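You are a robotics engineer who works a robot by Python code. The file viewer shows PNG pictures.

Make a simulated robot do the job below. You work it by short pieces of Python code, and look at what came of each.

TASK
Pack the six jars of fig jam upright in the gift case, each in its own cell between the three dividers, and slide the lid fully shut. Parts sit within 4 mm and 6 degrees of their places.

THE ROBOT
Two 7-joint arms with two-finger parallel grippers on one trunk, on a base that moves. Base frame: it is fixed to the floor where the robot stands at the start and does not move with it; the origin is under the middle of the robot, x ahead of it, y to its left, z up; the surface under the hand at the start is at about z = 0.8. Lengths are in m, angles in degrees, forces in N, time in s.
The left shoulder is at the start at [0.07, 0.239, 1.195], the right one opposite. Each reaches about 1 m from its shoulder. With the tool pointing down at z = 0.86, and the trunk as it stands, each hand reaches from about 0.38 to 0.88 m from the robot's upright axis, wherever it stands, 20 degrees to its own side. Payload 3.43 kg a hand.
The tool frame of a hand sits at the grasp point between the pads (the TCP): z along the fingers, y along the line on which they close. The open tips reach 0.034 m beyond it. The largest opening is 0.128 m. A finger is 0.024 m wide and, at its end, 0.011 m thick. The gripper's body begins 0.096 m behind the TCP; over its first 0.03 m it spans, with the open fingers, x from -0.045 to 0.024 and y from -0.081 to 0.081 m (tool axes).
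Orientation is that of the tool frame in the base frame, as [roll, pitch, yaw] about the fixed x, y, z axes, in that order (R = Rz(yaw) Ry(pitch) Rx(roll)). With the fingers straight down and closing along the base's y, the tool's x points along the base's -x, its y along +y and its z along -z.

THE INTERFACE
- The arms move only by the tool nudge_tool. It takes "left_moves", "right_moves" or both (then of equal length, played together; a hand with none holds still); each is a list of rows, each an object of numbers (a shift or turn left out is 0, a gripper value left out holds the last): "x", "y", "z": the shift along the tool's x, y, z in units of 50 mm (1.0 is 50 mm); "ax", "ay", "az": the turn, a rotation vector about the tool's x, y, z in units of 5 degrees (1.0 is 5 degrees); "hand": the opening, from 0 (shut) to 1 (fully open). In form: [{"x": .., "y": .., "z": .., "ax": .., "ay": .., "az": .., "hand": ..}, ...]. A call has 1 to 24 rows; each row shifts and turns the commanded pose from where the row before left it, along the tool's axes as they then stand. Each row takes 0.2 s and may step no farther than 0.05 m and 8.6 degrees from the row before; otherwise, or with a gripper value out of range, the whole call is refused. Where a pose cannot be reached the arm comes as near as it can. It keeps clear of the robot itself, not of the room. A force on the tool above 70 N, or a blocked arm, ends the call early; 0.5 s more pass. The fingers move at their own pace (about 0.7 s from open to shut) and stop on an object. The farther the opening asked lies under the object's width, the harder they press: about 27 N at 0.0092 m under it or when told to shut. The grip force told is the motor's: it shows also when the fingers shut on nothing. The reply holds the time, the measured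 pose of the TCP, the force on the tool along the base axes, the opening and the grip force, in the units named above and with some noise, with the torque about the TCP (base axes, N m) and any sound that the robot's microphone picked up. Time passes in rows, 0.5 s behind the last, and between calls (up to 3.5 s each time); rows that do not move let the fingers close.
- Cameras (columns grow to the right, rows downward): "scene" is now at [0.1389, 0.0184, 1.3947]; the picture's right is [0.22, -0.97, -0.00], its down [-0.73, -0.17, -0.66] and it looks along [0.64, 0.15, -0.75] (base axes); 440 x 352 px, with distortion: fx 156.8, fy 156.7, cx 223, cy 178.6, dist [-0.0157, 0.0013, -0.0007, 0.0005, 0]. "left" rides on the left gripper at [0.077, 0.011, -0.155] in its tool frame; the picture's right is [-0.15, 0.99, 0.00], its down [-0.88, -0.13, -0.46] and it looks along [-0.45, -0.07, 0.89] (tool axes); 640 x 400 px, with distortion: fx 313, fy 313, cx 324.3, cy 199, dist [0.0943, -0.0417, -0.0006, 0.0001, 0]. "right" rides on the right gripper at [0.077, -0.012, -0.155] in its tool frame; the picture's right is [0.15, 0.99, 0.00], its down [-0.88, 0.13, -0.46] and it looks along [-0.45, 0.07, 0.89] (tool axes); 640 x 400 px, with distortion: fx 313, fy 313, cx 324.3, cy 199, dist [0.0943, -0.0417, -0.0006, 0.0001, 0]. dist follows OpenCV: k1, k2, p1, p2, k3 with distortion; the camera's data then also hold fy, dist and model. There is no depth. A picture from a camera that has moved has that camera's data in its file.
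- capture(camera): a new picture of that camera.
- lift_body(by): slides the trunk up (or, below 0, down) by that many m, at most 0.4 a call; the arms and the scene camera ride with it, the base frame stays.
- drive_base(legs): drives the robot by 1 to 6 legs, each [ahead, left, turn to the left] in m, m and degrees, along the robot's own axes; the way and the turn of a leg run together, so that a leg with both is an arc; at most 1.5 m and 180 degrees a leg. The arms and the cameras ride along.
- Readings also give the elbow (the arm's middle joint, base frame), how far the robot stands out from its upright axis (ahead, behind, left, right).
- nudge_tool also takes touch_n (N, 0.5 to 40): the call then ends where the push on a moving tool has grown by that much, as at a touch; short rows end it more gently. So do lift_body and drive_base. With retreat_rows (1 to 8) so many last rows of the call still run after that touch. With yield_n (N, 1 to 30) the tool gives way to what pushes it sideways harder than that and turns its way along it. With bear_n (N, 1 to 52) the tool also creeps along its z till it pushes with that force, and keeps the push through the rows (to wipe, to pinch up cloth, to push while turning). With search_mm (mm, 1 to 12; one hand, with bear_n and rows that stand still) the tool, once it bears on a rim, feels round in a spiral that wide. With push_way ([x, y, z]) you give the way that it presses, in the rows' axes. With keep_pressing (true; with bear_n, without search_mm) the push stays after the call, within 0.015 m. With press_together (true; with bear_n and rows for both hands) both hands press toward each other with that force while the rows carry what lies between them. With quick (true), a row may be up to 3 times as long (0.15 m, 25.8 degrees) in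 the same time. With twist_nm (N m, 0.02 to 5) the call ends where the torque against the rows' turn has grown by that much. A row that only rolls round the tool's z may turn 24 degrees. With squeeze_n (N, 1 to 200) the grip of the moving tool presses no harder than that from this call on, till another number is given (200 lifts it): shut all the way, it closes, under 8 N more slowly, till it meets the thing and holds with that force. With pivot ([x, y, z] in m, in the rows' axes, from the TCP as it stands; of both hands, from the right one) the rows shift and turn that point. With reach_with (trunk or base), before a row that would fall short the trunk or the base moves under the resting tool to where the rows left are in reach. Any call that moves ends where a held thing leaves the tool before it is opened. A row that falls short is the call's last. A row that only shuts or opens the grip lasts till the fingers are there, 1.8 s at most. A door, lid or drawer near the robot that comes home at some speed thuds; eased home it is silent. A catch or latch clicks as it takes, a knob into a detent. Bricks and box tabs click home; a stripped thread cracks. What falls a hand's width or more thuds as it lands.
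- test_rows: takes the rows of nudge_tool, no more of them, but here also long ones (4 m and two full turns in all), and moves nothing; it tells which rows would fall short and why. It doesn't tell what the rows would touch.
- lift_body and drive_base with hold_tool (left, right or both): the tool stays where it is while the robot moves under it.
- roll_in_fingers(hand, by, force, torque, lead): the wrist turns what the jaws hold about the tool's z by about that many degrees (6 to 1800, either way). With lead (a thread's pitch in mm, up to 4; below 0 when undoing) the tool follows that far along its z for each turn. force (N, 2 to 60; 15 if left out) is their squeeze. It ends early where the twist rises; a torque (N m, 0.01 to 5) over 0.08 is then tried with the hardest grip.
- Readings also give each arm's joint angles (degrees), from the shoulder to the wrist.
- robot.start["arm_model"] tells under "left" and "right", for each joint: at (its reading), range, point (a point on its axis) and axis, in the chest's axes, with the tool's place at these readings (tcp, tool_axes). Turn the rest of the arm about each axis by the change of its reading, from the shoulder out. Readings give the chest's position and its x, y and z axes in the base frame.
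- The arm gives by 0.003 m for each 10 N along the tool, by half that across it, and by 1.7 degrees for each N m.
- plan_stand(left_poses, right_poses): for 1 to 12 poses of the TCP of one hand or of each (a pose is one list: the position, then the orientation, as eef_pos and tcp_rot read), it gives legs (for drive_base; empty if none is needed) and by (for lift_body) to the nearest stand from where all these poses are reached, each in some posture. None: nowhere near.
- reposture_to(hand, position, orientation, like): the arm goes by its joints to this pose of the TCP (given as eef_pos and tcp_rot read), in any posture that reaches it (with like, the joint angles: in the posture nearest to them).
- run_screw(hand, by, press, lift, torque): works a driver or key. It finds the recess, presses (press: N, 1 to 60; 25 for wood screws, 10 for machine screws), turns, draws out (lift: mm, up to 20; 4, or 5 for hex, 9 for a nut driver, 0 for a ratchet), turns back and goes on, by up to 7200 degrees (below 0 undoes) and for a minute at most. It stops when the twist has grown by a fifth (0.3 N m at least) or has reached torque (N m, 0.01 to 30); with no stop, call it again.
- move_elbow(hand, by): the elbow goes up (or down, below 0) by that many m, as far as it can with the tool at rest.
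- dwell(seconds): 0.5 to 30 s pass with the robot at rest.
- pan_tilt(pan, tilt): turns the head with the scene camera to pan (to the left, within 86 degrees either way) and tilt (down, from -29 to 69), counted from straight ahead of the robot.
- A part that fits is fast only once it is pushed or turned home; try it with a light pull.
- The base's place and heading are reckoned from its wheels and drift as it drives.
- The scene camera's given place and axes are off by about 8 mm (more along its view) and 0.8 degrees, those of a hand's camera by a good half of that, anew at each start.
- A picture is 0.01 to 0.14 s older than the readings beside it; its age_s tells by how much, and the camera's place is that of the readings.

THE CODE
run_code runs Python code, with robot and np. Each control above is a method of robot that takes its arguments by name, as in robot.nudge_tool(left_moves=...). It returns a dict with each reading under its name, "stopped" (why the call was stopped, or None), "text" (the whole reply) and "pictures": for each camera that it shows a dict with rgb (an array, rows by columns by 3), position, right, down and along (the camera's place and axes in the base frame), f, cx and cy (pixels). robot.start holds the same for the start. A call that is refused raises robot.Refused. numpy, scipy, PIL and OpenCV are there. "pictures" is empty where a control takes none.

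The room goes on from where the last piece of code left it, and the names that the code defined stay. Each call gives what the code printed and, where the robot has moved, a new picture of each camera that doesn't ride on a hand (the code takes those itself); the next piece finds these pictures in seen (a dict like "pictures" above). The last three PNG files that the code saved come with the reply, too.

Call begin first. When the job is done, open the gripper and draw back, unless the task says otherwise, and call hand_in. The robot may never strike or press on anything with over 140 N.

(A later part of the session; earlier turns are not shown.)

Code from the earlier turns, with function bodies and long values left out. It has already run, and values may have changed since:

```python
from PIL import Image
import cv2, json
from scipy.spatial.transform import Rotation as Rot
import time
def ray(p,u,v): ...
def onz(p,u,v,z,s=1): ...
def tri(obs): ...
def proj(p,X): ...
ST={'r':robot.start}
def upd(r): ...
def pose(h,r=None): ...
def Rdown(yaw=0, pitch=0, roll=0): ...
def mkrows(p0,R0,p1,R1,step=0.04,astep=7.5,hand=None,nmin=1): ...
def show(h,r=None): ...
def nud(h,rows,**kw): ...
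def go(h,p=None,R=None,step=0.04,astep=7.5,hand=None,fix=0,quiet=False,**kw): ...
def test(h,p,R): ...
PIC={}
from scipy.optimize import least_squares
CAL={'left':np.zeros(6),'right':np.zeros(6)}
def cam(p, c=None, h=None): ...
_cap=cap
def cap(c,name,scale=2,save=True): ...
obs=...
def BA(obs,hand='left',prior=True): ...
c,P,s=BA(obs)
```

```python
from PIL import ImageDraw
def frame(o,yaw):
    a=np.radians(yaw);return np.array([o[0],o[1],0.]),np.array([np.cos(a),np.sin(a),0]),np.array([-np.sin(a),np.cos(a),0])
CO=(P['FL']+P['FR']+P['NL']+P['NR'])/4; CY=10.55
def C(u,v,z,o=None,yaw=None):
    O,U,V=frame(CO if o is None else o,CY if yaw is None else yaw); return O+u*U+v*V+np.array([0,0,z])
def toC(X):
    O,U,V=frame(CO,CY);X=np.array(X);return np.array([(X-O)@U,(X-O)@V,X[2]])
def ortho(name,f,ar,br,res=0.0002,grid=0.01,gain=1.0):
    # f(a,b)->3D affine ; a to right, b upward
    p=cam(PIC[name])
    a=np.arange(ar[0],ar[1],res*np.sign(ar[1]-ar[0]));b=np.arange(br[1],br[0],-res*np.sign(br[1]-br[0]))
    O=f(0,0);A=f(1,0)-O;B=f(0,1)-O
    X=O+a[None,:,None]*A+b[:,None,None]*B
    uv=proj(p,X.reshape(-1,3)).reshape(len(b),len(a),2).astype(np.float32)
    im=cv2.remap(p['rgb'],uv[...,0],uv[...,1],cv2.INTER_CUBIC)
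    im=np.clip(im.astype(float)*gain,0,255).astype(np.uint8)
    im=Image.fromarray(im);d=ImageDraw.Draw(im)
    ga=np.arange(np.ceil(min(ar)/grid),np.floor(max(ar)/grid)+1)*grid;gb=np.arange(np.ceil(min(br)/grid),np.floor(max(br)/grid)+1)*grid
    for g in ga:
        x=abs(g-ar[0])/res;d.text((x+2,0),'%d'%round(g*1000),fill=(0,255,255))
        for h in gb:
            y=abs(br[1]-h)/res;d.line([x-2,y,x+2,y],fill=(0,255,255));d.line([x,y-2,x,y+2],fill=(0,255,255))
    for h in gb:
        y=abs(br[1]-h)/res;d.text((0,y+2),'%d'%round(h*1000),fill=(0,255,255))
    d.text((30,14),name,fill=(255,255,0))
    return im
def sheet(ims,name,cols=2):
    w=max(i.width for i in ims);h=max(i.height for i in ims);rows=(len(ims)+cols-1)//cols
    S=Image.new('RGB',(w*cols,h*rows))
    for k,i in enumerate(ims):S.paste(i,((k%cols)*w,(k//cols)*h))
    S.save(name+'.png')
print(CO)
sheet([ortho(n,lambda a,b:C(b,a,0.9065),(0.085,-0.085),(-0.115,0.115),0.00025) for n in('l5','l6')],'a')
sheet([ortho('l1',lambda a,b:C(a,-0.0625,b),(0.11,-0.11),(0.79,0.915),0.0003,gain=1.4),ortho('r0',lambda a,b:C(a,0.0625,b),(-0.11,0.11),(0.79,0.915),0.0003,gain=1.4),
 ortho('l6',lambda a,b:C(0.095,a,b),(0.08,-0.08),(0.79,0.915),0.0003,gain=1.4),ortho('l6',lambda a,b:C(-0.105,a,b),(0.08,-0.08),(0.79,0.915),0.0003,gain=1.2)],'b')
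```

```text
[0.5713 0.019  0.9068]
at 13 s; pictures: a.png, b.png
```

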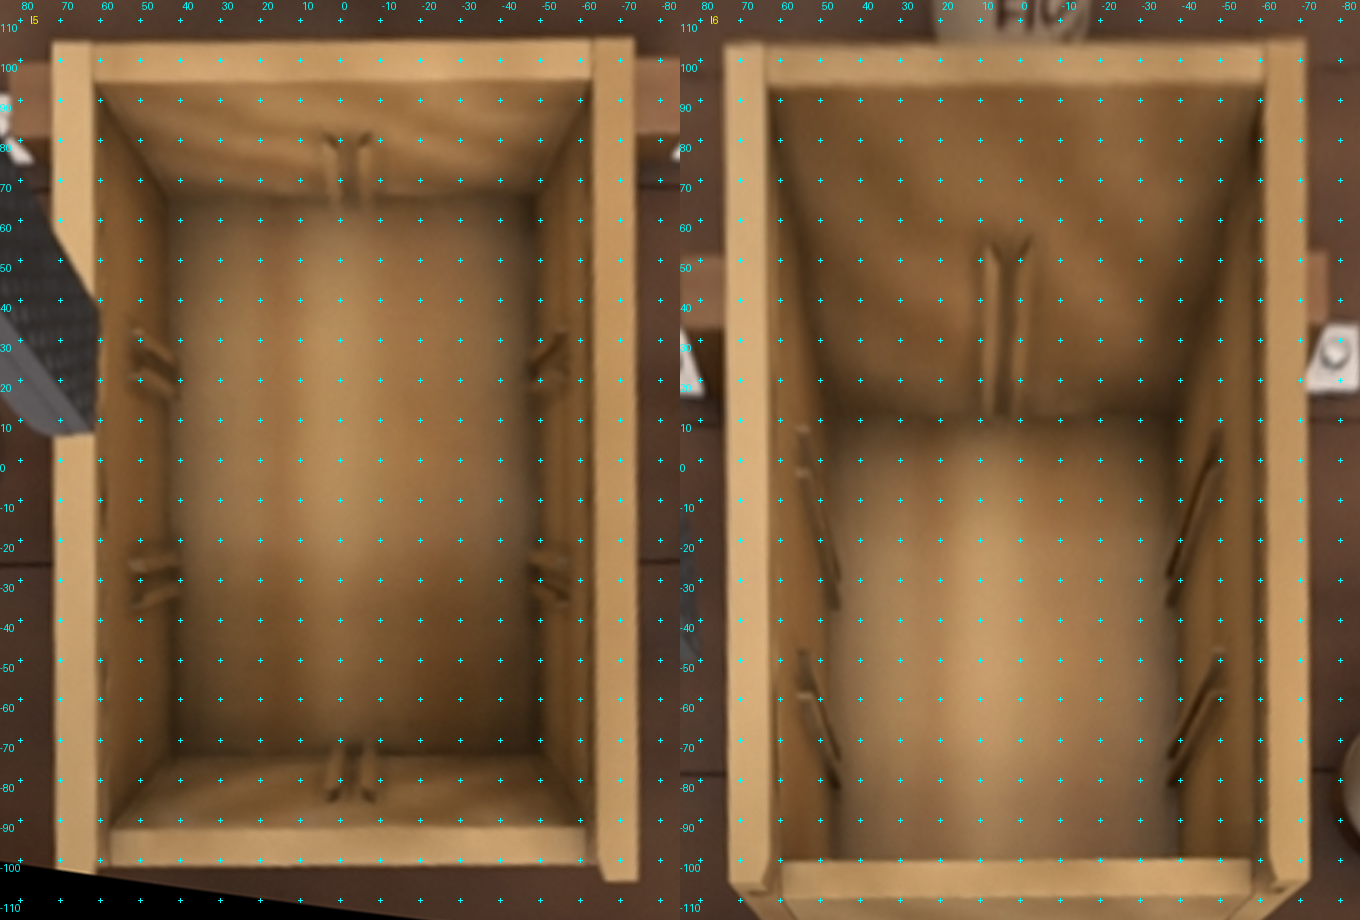

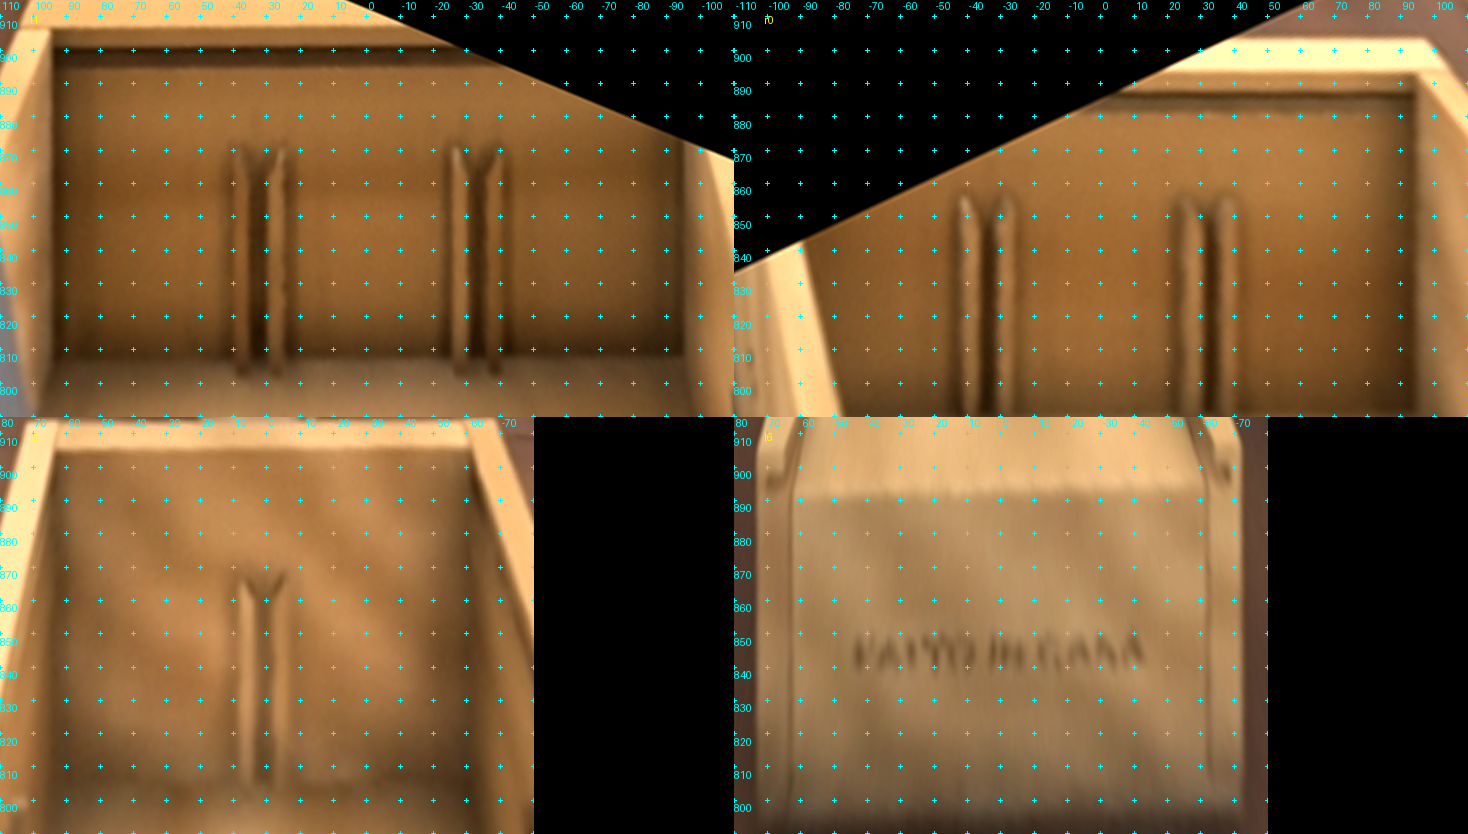

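```python
for i in range(4):
    r=robot.capture(camera='left');p=r['pictures']['left'];print(list(r.keys()) if i==0 else '',p['position'],p['along'],p['right'],p['age_s'])
print(PIC['l6']['position'],PIC['l6']['along'],PIC['l6']['right'])
for i in range(3):
    upd(robot.dwell(seconds=0.5));show('left')
p=cap('left','l6b',save=False);print(p['position'],p['along'],p['right'])
sheet([ortho(n,lambda a,b:C(b,a,0.9065),(0.085,-0.085),(-0.115,0.115),0.00025) for n in('l6','l6b')],'a')
for k in PIC:
    if k[0]=='l':
        p=PIC[k];t,R=p['tcp'];print(k,R.inv().apply(p['position']-t),R.inv().apply(p['along']))
```

```text
['stopped', 'text', 'taken', 'pictures'] [ 0.3966 -0.0058  1.1379] [ 0.5994  0.0579 -0.7983] [-0.066   0.9976  0.0228] 0.049
 [ 0.3966 -0.0058  1.1379] [ 0.5994  0.0579 -0.7983] [-0.066   0.9976  0.0228] 0.049
 [ 0.3966 -0.0058  1.1379] [ 0.5994  0.0579 -0.7983] [-0.066   0.9976  0.0228] 0.049
 [ 0.3966 -0.0058  1.1379] [ 0.5994  0.0579 -0.7983] [-0.066   0.9976  0.0228] 0.049
[ 0.3966 -0.0058  1.1379] [ 0.5994  0.0579 -0.7983] [-0.066   0.9976  0.0228]
left pos [0.4995, 0.0017, 0.9968] rot [179.9, 9.8, -168.0] F [-1.0, -0.1, 0.5] T [0.0, -0.02, -0.02] gap 0.1278 grip 0.1 | stop: None | t 13.1
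left pos [0.4995, 0.0017, 0.9967] rot [179.9, 9.8, -168.0] F [0.1, 1.0, 0.0] T [-0.01, -0.03, -0.02] gap 0.1278 grip 0.1 | stop: None | t 13.6
left pos [0.4995, 0.0017, 0.9967] rot [179.9, 9.8, -168.0] F [-0.2, 0.2, -0.2] T [0.02, -0.01, -0.01] gap 0.1278 grip 0.1 | stop: None | t 14.1
[ 0.3981 -0.0074  1.1372] [ 0.5965  0.059  -0.8004] [-0.0653  0.9975  0.0248]
l0 [ 0.0765  0.0129 -0.1557] [-0.4489 -0.0655  0.8912]
l1 [ 0.0772  0.011  -0.1548] [-0.453  -0.0661  0.889 ]
l2 [ 0.0754  0.0116 -0.1559] [-0.4502 -0.0658  0.8905]
l3 [ 0.0767  0.0102 -0.1571] [-0.4498 -0.065   0.8908]
l4 [ 0.0767  0.011  -0.1571] [-0.4503 -0.0669  0.8903]
l5 [ 0.076   0.0123 -0.1559] [-0.4499 -0.069   0.8905]
l6 [ 0.0764  0.0135 -0.1569] [-0.4507 -0.0654  0.8902]
l6b [ 0.0757  0.0125 -0.1556] [-0.4508 -0.0679  0.89  ]
at 14 s; pictures: scene, a.png
```

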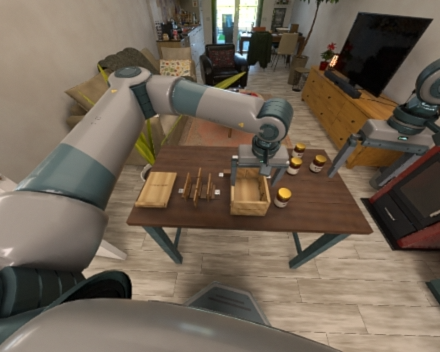

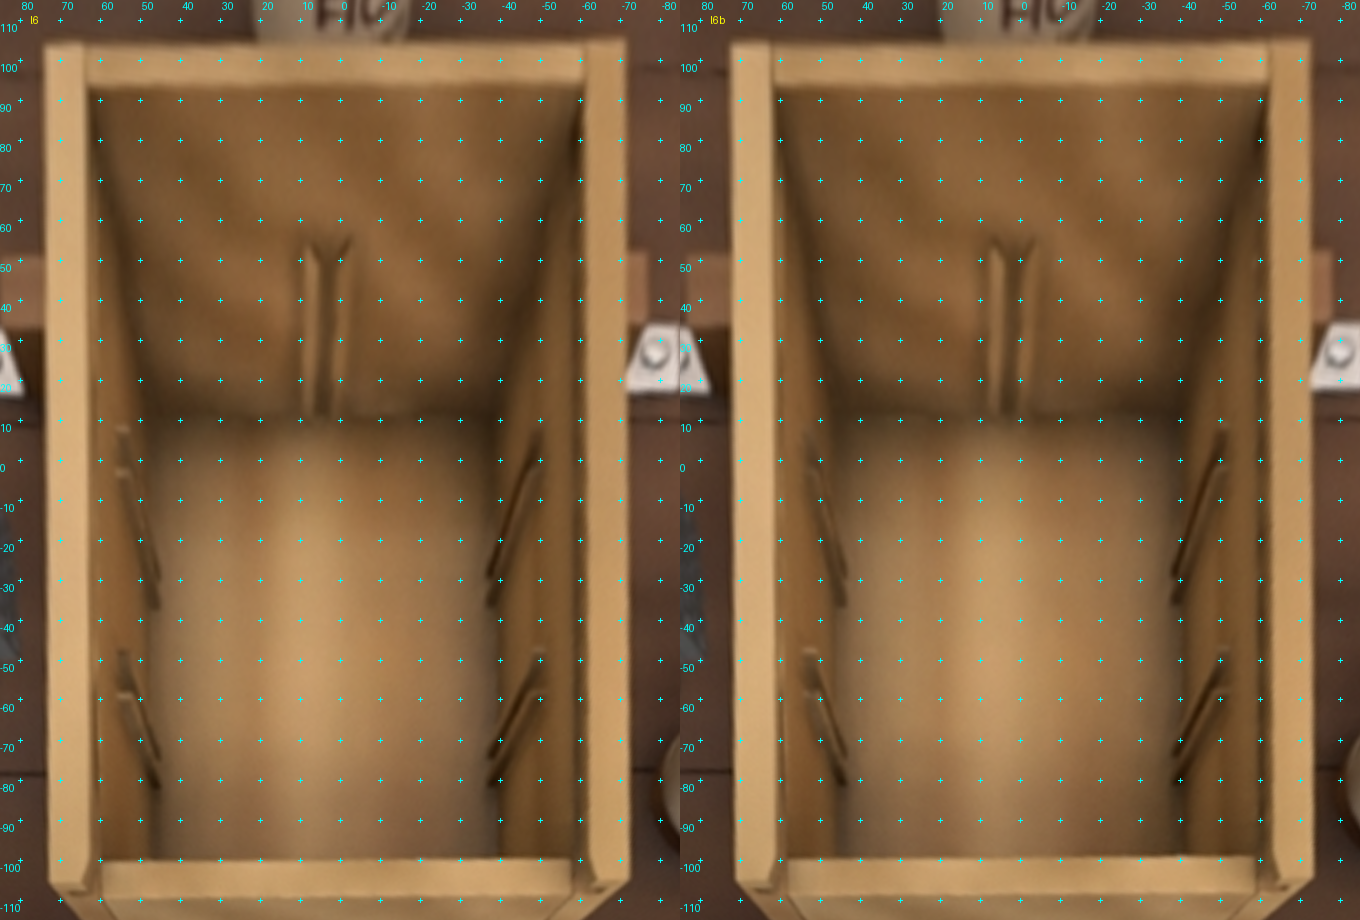

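```python
MOUNT={}
for h in('left','right'):
    ts=[];Ms=[]
    for k,p in PIC.items():
        if p.get('hand')==h:
            t,R=p['tcp'];ts.append(R.inv().apply(p['position']-t));Ms.append(R.inv()*Rot.from_matrix(np.stack([p['right'],p['down'],p['along']],1)))
    MOUNT[h]=(np.mean(ts,0),Rot.concatenate(Ms).mean())
print(MOUNT['left'][0],MOUNT['right'][0])
cam_rep=cam
def cam(p,c=None):
    if 'hand' not in p: return p
    if c is None: c=CAL[p['hand']]
    t,R=p['tcp'];mt,mR=MOUNT[p['hand']]
    M=(R*mR).as_matrix();pos=t+R.apply(mt)+M@c[:3]
    M2=M@Rot.from_rotvec(c[3:6]).as_matrix()
    if 'dp' in p:
        pos=pos+p['dp'][:3];M2=Rot.from_rotvec(p['dp'][3:]).as_matrix()@M2
    q=dict(p);q['position']=pos;q['right'],q['down'],q['along']=M2.T
    return q
c,P,s=BA(obs)
for n in P: print(n,P[n])
CAL['left']=c
r=go('left',[0.5,0,1.0],Rdown(12,10))
r=go('left',[0.5,0,1.0],Rdown(12,10))
upd(robot.dwell(seconds=1));show('left')
r=nud('left',[{}]);show('left')
r=nud('left',[{}]);show('left')
```

```text
[ 0.0763  0.0119 -0.1561] [ 0.0762 -0.0117 -0.1561]
rms before 2.022091012968049 after 0.5430705755008837 c [ 0.0028 -0.0016  0.0022] [ 0.0774  0.4523 -0.1297]
FL [0.6611 0.1075 0.9097]
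FR [ 0.6894 -0.0353  0.9066]
LA [0.4479 0.2176 0.8649]
LB [0.6312 0.2525 0.8658]
NL [0.455  0.0684 0.9086]
NR [ 0.482  -0.074   0.9075]
S1A [0.4885 0.1752 0.8632]
S1B [0.6089 0.1973 0.8665]
S2A [0.4703 0.2736 0.8642]
S2B [0.5901 0.2959 0.8656]
T1 [0.668  0.1582 0.7995]
T2 [0.556  0.1499 0.8029]
T3 [0.5234 0.3211 0.7999]
TC [0.3184 0.4821 0.7932]
left pos [0.5013, -0.0001, 1.0013] rot [-180.0, 10.1, -168.0] F [-0.5, 0.0, -0.3] T [-0.04, -0.02, 0.0] gap 0.1278 grip 0.0 | stop: None | t 14.8
left pos [0.4999, -0.0008, 1.0007] rot [-180.0, 10.2, -168.0] F [0.1, 1.0, 0.5] T [0.0, 0.03, 0.02] gap 0.1278 grip 0.1 | stop: None | t 15.4
left pos [0.4998, -0.0009, 1.0005] rot [179.9, 10.2, -168.0] F [0.3, -0.2, -0.1] T [0.0, 0.0, 0.04] gap 0.1278 grip 0.1 | stop: None | t 16.4
left pos [0.4998, -0.0008, 1.0005] rot [179.9, 10.2, -168.0] F [-0.1, -0.4, 0.1] T [0.0, 0.02, 0.01] gap 0.1278 grip 0.0 | stop: None | t 16.6
left pos [0.4998, -0.0008, 1.0006] rot [179.9, 10.2, -168.0] F [-0.7, -0.4, -0.4] T [0.03, 0.01, 0.0] gap 0.1278 grip 0.1 | stop: None | t 16.9
at 17 s; pictures: scene
```

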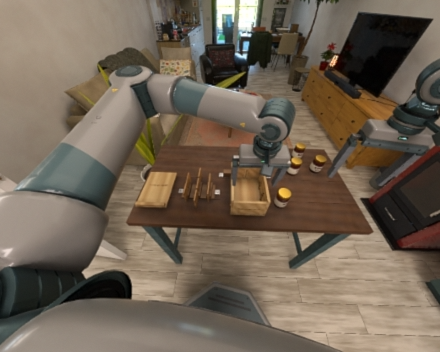

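```python
from scipy.ndimage import map_coordinates, gaussian_filter, binary_dilation, binary_opening
def prep(p):
    if 'g' not in p:
        rgb=p['rgb'].astype(float)
        p['g']=gaussian_filter(rgb[...,0]*0.5+rgb[...,1]*0.5,0.6)
        b=gaussian_filter(rgb,(1,1,0))
        m=((b[...,0]-b[...,2])<0.10*b[...,0]+1)&(b[...,0]<150)
        m=binary_opening(m,iterations=2)
        p['m']=binary_dilation(m,iterations=4)
    return p
def hit(o,X,boxes):
    # boxes: (O,Rm,lo,hi); True where the sight line is blocked
    out=np.zeros(len(X),bool)
    for O,Rm,lo,hi in boxes:
        a=(o-O)@Rm;b=(X-O)@Rm;d=b-a;lo=np.array(lo)+2e-4;hi=np.array(hi)-2e-4
        with np.errstate(all='ignore'):
            t1=(lo-a)/d;t2=(hi-a)/d
        tn=np.minimum(t1,t2).max(1);tf=np.maximum(t1,t2).min(1)
        out|=(tn<tf)&(tn<1)&(tf>0)
    return out
def measure(p,q,segs,boxes,rad=3.0,minc=3.0,sp=4,usemask=True):
    prep(p);g=p['g'];H,W=g.shape;M=[]
    for si,(A,B) in enumerate(segs):
        ab=proj(q,np.array([A,B]))
        if min((A-q['position'])@q['along'],(B-q['position'])@q['along'])<0.02: continue
        Lp=np.linalg.norm(ab[1]-ab[0])
        if Lp<3 or Lp>1500: continue
        n=max(1,int((Lp-4)/sp));ts=np.linspace(2.5/Lp,1-2.5/Lp,n) if n>1 else np.array([.5])
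        X=A+ts[:,None]*(B-A);uv=proj(q,X);tg=proj(q,X+(B-A)*1e-3)-uv;tg/=np.linalg.norm(tg,axis=1)[:,None];nr=np.c_[-tg[:,1],tg[:,0]]
        ok=(uv[:,0]>5)&(uv[:,0]<W-6)&(uv[:,1]>5)&(uv[:,1]<H-6)&~hit(q['position'],X,boxes)
        ss=np.arange(-rad-0.5,rad+0.51,0.25)
        for i in np.where(ok)[0]:
            if usemask and p['m'][int(uv[i,1]),int(uv[i,0])]: continue
            pr=0
            for w in((-1.5,0,1.5) if Lp>8 else (0,0,0)):
                pts=uv[i]+ss[:,None]*nr[i]+w*tg[i];pr=pr+map_coordinates(g,[pts[:,1],pts[:,0]],order=1)/3
            gr=np.abs(pr[4:]-pr[:-4]);s2=ss[2:-2];gr=gaussian_filter(gr,1.5,mode='nearest')
            j=np.argmax(gr)
            if j==0 or j==len(gr)-1 or gr[j]<minc: continue
            den=gr[j-1]-2*gr[j]+gr[j+1];off=0.5*(gr[j-1]-gr[j+1])/den if den<0 else 0
            M.append((si,ts[i],*(uv[i]+(s2[j]+off*0.25)*nr[i]),*nr[i],min(1,gr[j]/12)))
    return np.array(M).reshape(-1,7)
def eres(q,segs,M):
    if len(M)==0: return np.zeros(0)
    S=np.array(segs);i=M[:,0].astype(int);X=S[i,0]+M[:,1:2]*(S[i,1]-S[i,0])
    return ((proj(q,X)-M[:,2:4])*M[:,4:6]).sum(1)*M[:,6]
def Rz(y): return Rot.from_euler('z',y,degrees=True).as_matrix()
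def case_model(d):
    O=np.array([d['cx'],d['cy'],0]);Rm=Rz(d['cyaw']);L=d['L']/2;W=d['W']/2;t=d['t'];zt=d['zt'];zn=d['zn'];zb=d['zb'];tf=d['tf']
    S=[]
    for s in(1,-1):
        S+=[((-L,s*W,zt),(L,s*W,zt)),((-L+0.012,s*(W-t),zt),(L-tf,s*(W-t),zt)),((-L,s*W,zt),(-L,s*(W-0.006),zt)),
            ((-L,s*W,zt),(-L,s*W,zb)),((L,s*W,zt),(L,s*W,zb+0.03))]
    S+=[((L,-W,zt),(L,W,zt)),((L-tf,-W+t,zt),(L-tf,W-t,zt)),((-L,-W+t,zn),(-L,W-t,zn)),((-L+tf,-W+t,zn),(-L+tf,W-t,zn)),((-L,-W,zb),(-L,W,zb))]
    B=[((-L,W-t,zb),(L,W,zt)),((-L,-W,zb),(L,-W+t,zt)),((L-tf,-W,zb),(L,W,zt)),((-L,-W,zb),(-L+tf,W,zn))]
    return [(O+Rm@np.array(a),O+Rm@np.array(b)) for a,b in S],[(O,Rm,a,b) for a,b in B]
def plate(O,Rm,L,t,h,slots=(),sides=True):
    # O = middle of top face; x along, z up
    L=L/2;t=t/2;S=[]
    br=[-L]+[x for s in slots for x in(s-0.007,s+0.007)]+[L]
    for s in(1,-1):
        for a,b in zip(br[::2],br[1::2]): S.append(((a,s*t,0),(b,s*t,0)))
        S.append(((s*L,-t,0),(s*L,t,0)))
        if sides:
            for s2 in(1,-1): S.append(((s*L,s2*t,0),(s*L,s2*t,-h*0.8)))
    return [(O+Rm@np.array(a),O+Rm@np.array(b)) for a,b in S],[(O,Rm,(-L,-t,-h),(L,t,0))]
def full_model(d):
    S,B=case_model(d)
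    for n,L,sl in(('dl',d['LL'],(-0.032,0.032)),('d1',d['LS'],()),('d2',d['LS'],())):
        s,b=plate(np.array([d[n+'x'],d[n+'y'],d['dz']]),Rz(d[n+'yaw']),L,d['dt'],0.06,sl);S+=s;B+=b
    return S,B
def fit(names,model,d,free,calh=None,perview=False,rads=(3,2,1.5),sig=(0.001,0.0025),verbose=True,minc=3.0,usemask=True):
    d=dict(d);ps=[PIC[n] for n in names]
    for rad in rads:
        S,B=model(d);Ms=[measure(p,cam(p),S,B,rad,minc,usemask=usemask) for p in ps]
        sc=np.array([0.1 if ('yaw' in k or k[-1:] in 'RP') else 1e-3 for k in free])
        x0=np.array([d[k] for k in free])/sc
        if calh: x0=np.r_[x0,CAL[calh]*1e3]
        if perview: x0=np.r_[x0,np.ravel([p.get('dp',np.zeros(6))*1e3 for p in ps])]
        d0=np.array([d[k] for k in free])/sc
        def unpack(x):
            dd=dict(d);dd.update(zip(free,x[:len(free)]*sc));k=len(free);c=None
            if calh:c=x[k:k+6]/1e3;k+=6
            dp=x[k:].reshape(-1,6)/1e3 if perview else None
            return dd,c,dp
        def res(x):
            dd,c,dp=unpack(x);S,B=model(dd);out=[]
            for i,(p,M) in enumerate(zip(ps,Ms)):
                pp=p if dp is None else {**p,'dp':dp[i]}
                e=eres(cam(pp,c if p['hand']==calh else None),S,M)/0.25
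                out.append(np.sign(e)*np.sqrt(np.log1p(e*e))*0.6)
            out.append((x[:len(free)]-d0)*0.01)
            if calh: out+=[c[:3]/0.004,c[3:]/0.008]
            if perview: out+=[(dp[:,:3]/sig[0]).ravel(),(dp[:,3:]/sig[1]).ravel()]
            return np.concatenate(out)
        s=least_squares(res,x0,max_nfev=30)
        d,c,dp=unpack(s.x)
        if calh: CAL[calh]=c
        if perview:
            for p,v in zip(ps,dp):p['dp']=v
    S,B=model(d)
    if verbose:
        for n,p,M in zip(names,ps,Ms):
            e=eres(cam(p),S,M);print(n,len(M),'med err %.2f'%(np.median(np.abs(e)) if len(e) else 0),(np.r_[p['dp'][:3]*1e3,np.degrees(p['dp'][3:])].round(2) if perview else ''))
        print({k:round(float(d[k]),4) for k in free})
        if calh: print('cal',CAL[calh][:3]*1e3,np.degrees(CAL[calh][3:]))
    return d
def overlay(name,S,B=(),scale=2,crop=None,save=None,gain=1.0):
    p=PIC[name];q=cam(p);im=cv2.resize(np.clip(p['rgb']*gain,0,255).astype(np.uint8),None,fx=scale,fy=scale,interpolation=cv2.INTER_CUBIC)
    for A,Bb in S:
        n=max(2,int(np.linalg.norm(Bb-A)/0.002));X=A+np.linspace(0,1,n)[:,None]*(Bb-A)
        ok=~hit(q['position'],X,B)&((X-q['position'])@q['along']>0.02);uv=(proj(q,X)+.5)*scale-.5
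        for (u,v) in uv[ok]:
            if 0<=u<im.shape[1]-1 and 0<=v<im.shape[0]-1: im[int(round(v)),int(round(u))]=(0,255,255)
    if crop: im=im[crop[1]*scale:crop[3]*scale,crop[0]*scale:crop[2]*scale]
    im=Image.fromarray(im)
    if save: im.save(save+'.png')
    return im
CO=(P['FL']+P['FR']+P['NL']+P['NR'])/4
D=dict(cx=CO[0],cy=CO[1],cyaw=10.7,L=0.210,W=0.1455,t=0.0105,tf=0.0098,zt=0.908,zn=0.895,zb=0.80,LL=0.187,LS=0.122,dz=0.865,dt=0.004)
for n,a,b in(('dl','LA','LB'),('d1','S1A','S1B'),('d2','S2A','S2B')):
    m=(P[a]+P[b])/2;D[n+'x'],D[n+'y'],D[n+'yaw']=m[0],m[1],10.6
t0=time.time()
LN=['l0','l1','l2','l3','l4','l5','l6','l6b']
D=fit(LN,full_model,D,list(D),calh='left',perview=True)
print(time.time()-t0)
for n in LN:
    p=PIC[n];q=cam(p);q2=cam_rep(p);print(n,'fit-reported cam',(q['position']-q2['position'])*1e3)
overlay('l5',*full_model(D),scale=3,crop=(200,0,640,300),save='a')
```

```text
l0 366 med err 0.08 [-0.24 -0.31  0.52  0.06  0.14  0.03]
l1 432 med err 0.07 [-0.28 -0.45 -0.92 -0.   -0.05 -0.02]
l2 356 med err 0.09 [ 0.39  1.   -1.08  0.07 -0.   -0.  ]
l3 253 med err 0.10 [-0.02 -0.33 -0.14  0.04  0.07 -0.02]
l4 406 med err 0.08 [ 0.25 -0.77  0.44  0.05  0.06 -0.11]
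l5 533 med err 0.08 [-0.07  0.04 -0.7  -0.02  0.09  0.02]
l6 569 med err 0.07 [-0.13  0.08  0.97 -0.01 -0.04  0.14]
l6b 569 med err 0.07 [ 0.11  0.73  0.92 -0.13 -0.01 -0.01]
{'cx': 0.5714, 'cy': 0.0171, 'cyaw': 10.8528, 'L': 0.2102, 'W': 0.1455, 't': 0.0102, 'tf': 0.0098, 'zt': 0.9091, 'zn': 0.8956, 'zb': 0.8008, 'LL': 0.1883, 'LS': 0.1231, 'dz': 0.8661, 'dt': 0.0052, 'dlx': 0.5397, 'dly': 0.2355, 'dlyaw': 10.8505, 'd1x': 0.549, 'd1y': 0.1863, 'd1yaw': 10.8957, 'd2x': 0.5302, 'd2y': 0.2847, 'd2yaw': 10.8982}
cal [ 3.0401 -2.4113  1.2305] [-0.172   0.4521 -0.1096]
21.52351403236389
l0 fit-reported cam [-0.0301 -1.36    0.9149]
l1 fit-reported cam [0.6861 0.6298 0.194 ]
l2 fit-reported cam [-0.1583  0.1538 -1.0165]
l3 fit-reported cam [-1.7839 -0.065  -0.953 ]
l4 fit-reported cam [-0.7073 -0.6482 -0.5318]
l5 fit-reported cam [-0.202  -0.3993 -0.3728]
l6 fit-reported cam [ 0.4084 -1.4324  0.2574]
l6b fit-reported cam [-0.4561 -0.0003  1.3138]
at 17 s; pictures: a.png
```

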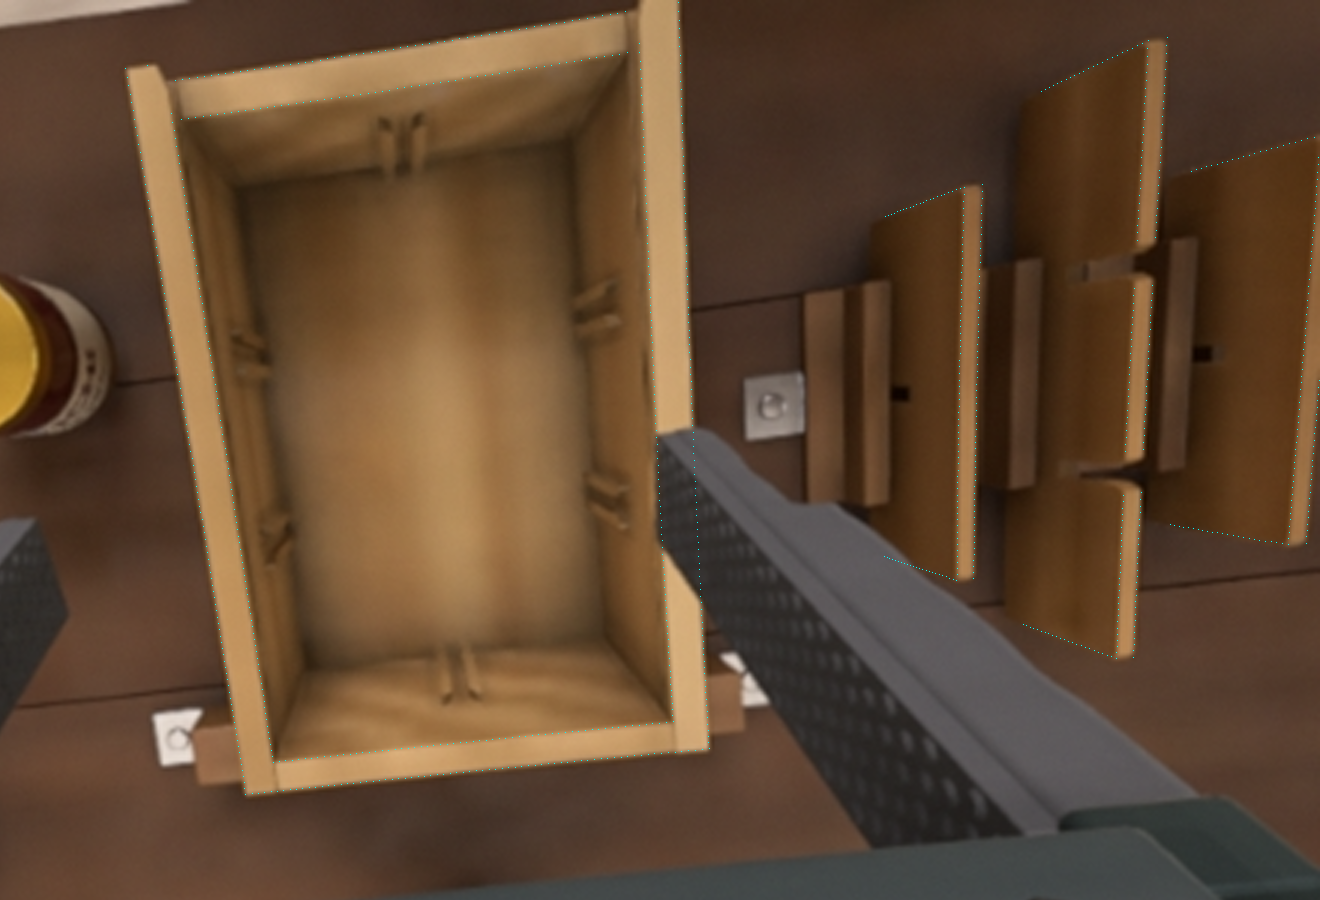

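```python
CO=np.array([D['cx'],D['cy'],0]);CY=D['cyaw']
def snap(h,name,save=False,scale=2):
    rs=[upd(robot.dwell(seconds=0.5))]
    p=cap(h,name,scale,save);return p
r=go('left',[0.50,0.36,1.03],Rdown(11,-5))
snap('left','l7',True)
r=go('right',[0.56,-0.07,1.03],Rdown(11,-5))
snap('right','r1',True)
r=go('right',[0.74,-0.17,1.04],Rdown(0,0))
snap('right','r2',True)
```

```text
left pos [0.4984, 0.3621, 1.0279] rot [-179.9, -5.1, -168.9] F [-0.1, 0.1, -0.8] T [0.01, 0.02, 0.0] gap 0.1278 grip 0.1 | stop: None | t 20.2
right pos [0.5582, -0.0706, 1.0304] rot [-179.9, -4.7, -169.1] F [-0.4, 0.1, 0.5] T [-0.01, -0.02, 0.04] gap 0.1281 grip 0.0 | stop: None | t 22.4
right pos [0.7407, -0.1706, 1.0388] rot [-179.8, 0.1, -179.7] F [0.3, 1.0, 0.3] T [-0.05, 0.0, 0.01] gap 0.1281 grip 0.0 | stop: None | t 25.1
at 26 s; pictures: scene, l7.png, r1.png, r2.png
```

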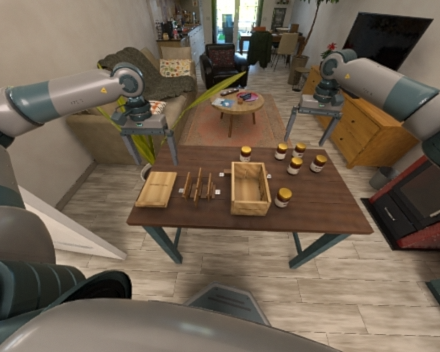

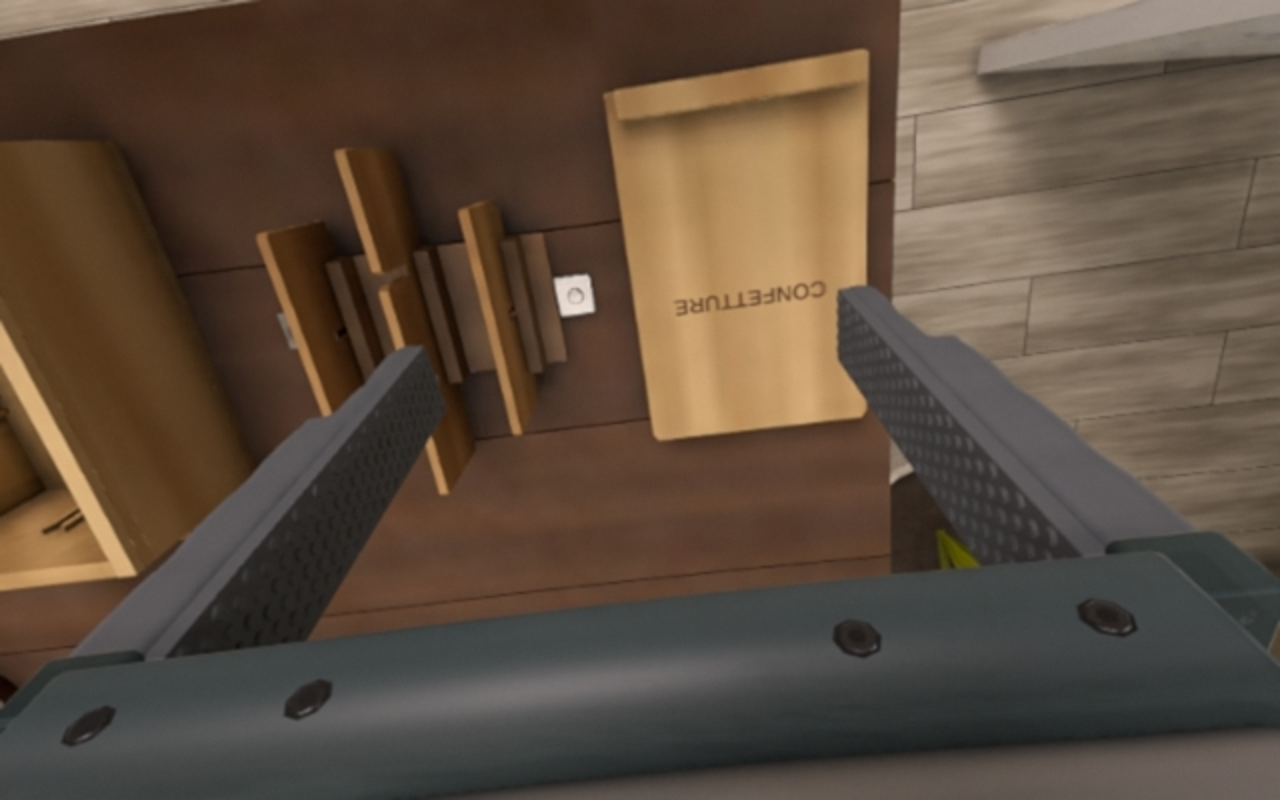

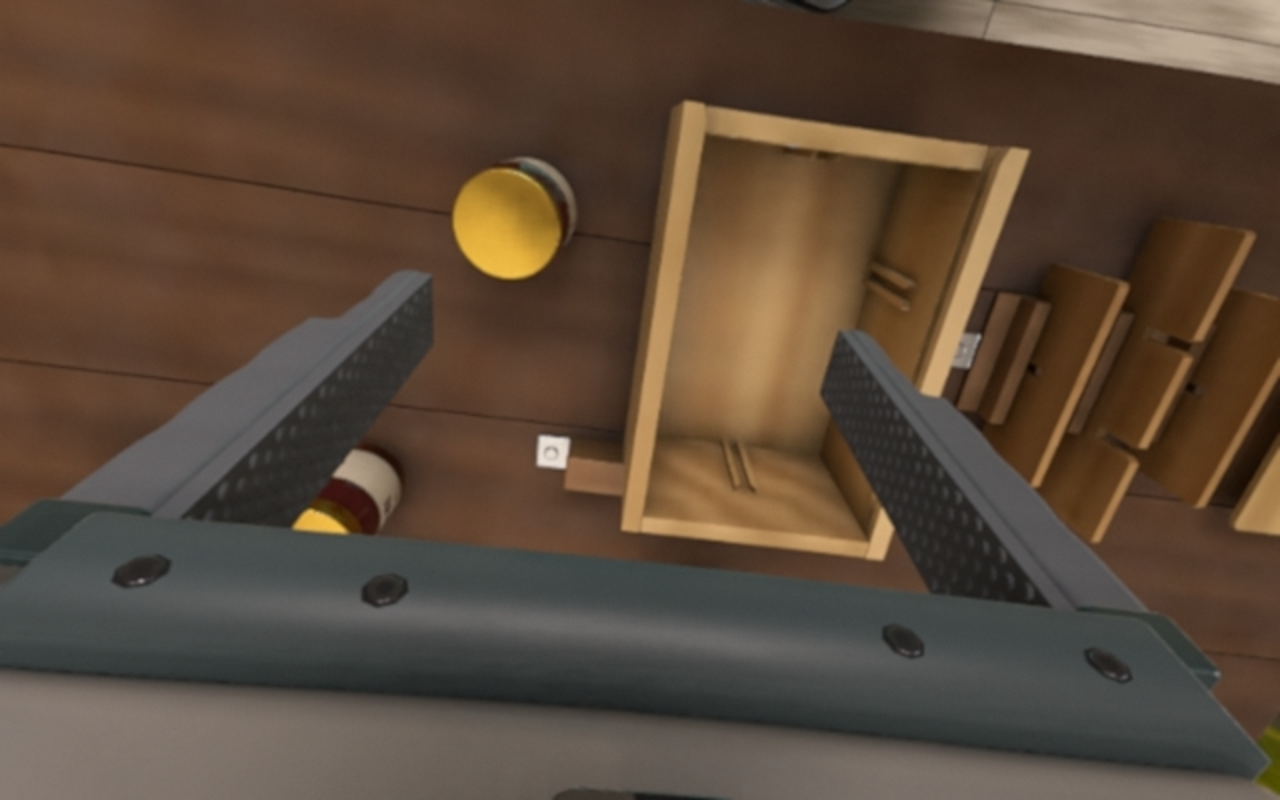

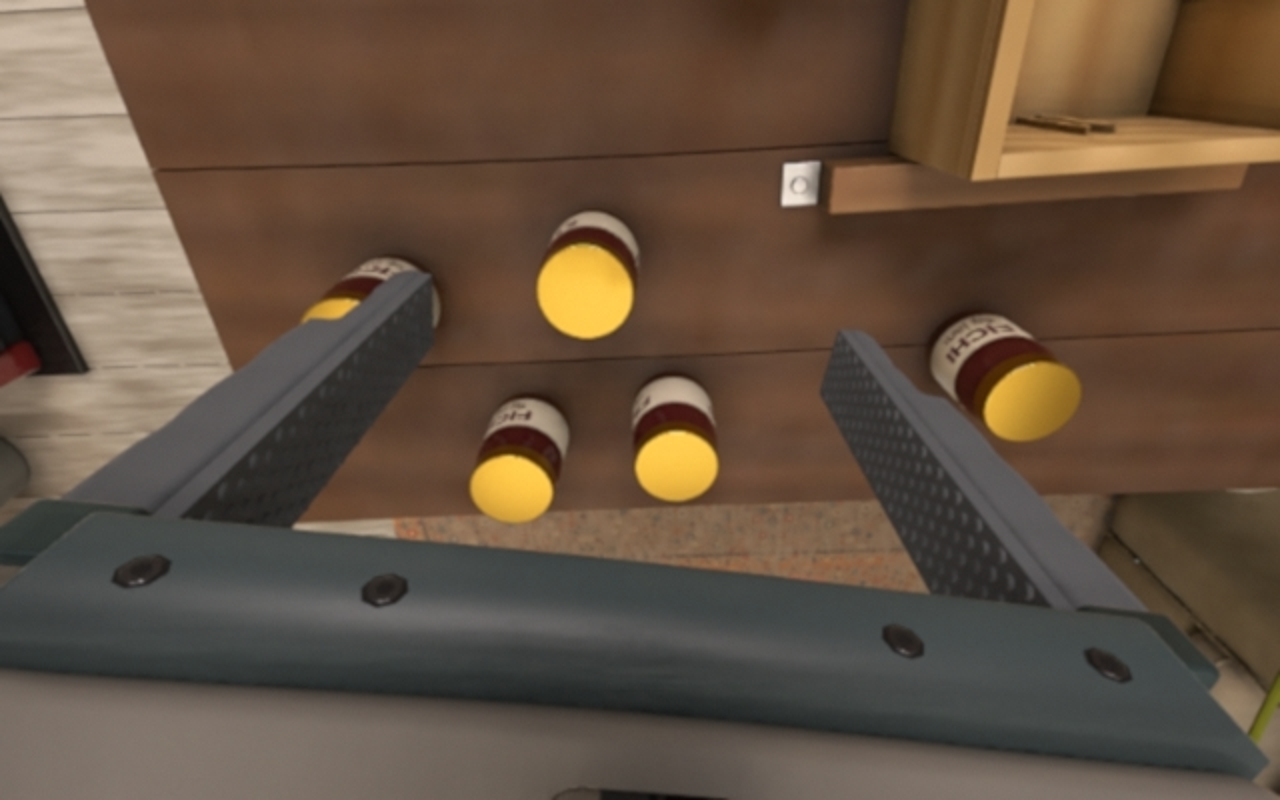

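```python
r=go('right',[0.76,-0.24,1.05],Rdown(-20,-8))
snap('right','r3',True)
r=go('right',[0.60,-0.05,1.04],Rdown(-70,-12))
print([l for l in r['text'].split('\n') if 'allow' in l or 'joint' in l])
snap('right','r4',True)
r=go('right',[0.60,-0.04,1.03],Rdown(60,0))
print([l for l in r['text'].split('\n') if 'allow' in l or 'joint' in l])
snap('right','r5',True)
```

```text
right pos [0.7601, -0.2384, 1.0524] rot [179.8, -8.5, 160.0] F [0.4, 0.5, 0.1] T [-0.02, -0.02, 0.02] gap 0.1281 grip 0.0 | stop: None | t 26.7
right pos [0.6003, -0.0515, 1.0395] rot [179.8, -11.7, 109.5] F [-0.3, 0.4, 0.2] T [0.02, -0.02, -0.02] gap 0.1281 grip 0.1 | stop: None | t 29.2
['left_joint angles: [98.6, 64.1, -89.4, 116.1, -78.4, 97.9, -115.9]', 'right_joint angles: [92.4, 26.3, -81.2, 96.1, -79.7, 90.1, -38.7]', "right joints allow a turn about the tool's z of: [240.0, -130.0]"]
right pos [0.6014, -0.0393, 1.0294] rot [179.8, 0.1, -119.7] F [-0.5, 0.2, -0.6] T [0.02, -0.02, -0.01] gap 0.1281 grip 0.0 | stop: None | t 34.0
['left_joint angles: [98.5, 64.2, -89.5, 116.2, -78.6, 97.7, -115.9]', 'right_joint angles: [91.1, 19.9, -80.4, 95.6, -88.1, 99.5, -164.4]', "right joints allow a turn about the tool's z of: [340.0, 0.0]"]
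at 35 s; pictures: scene, r3.png, r4.png, r5.png
```

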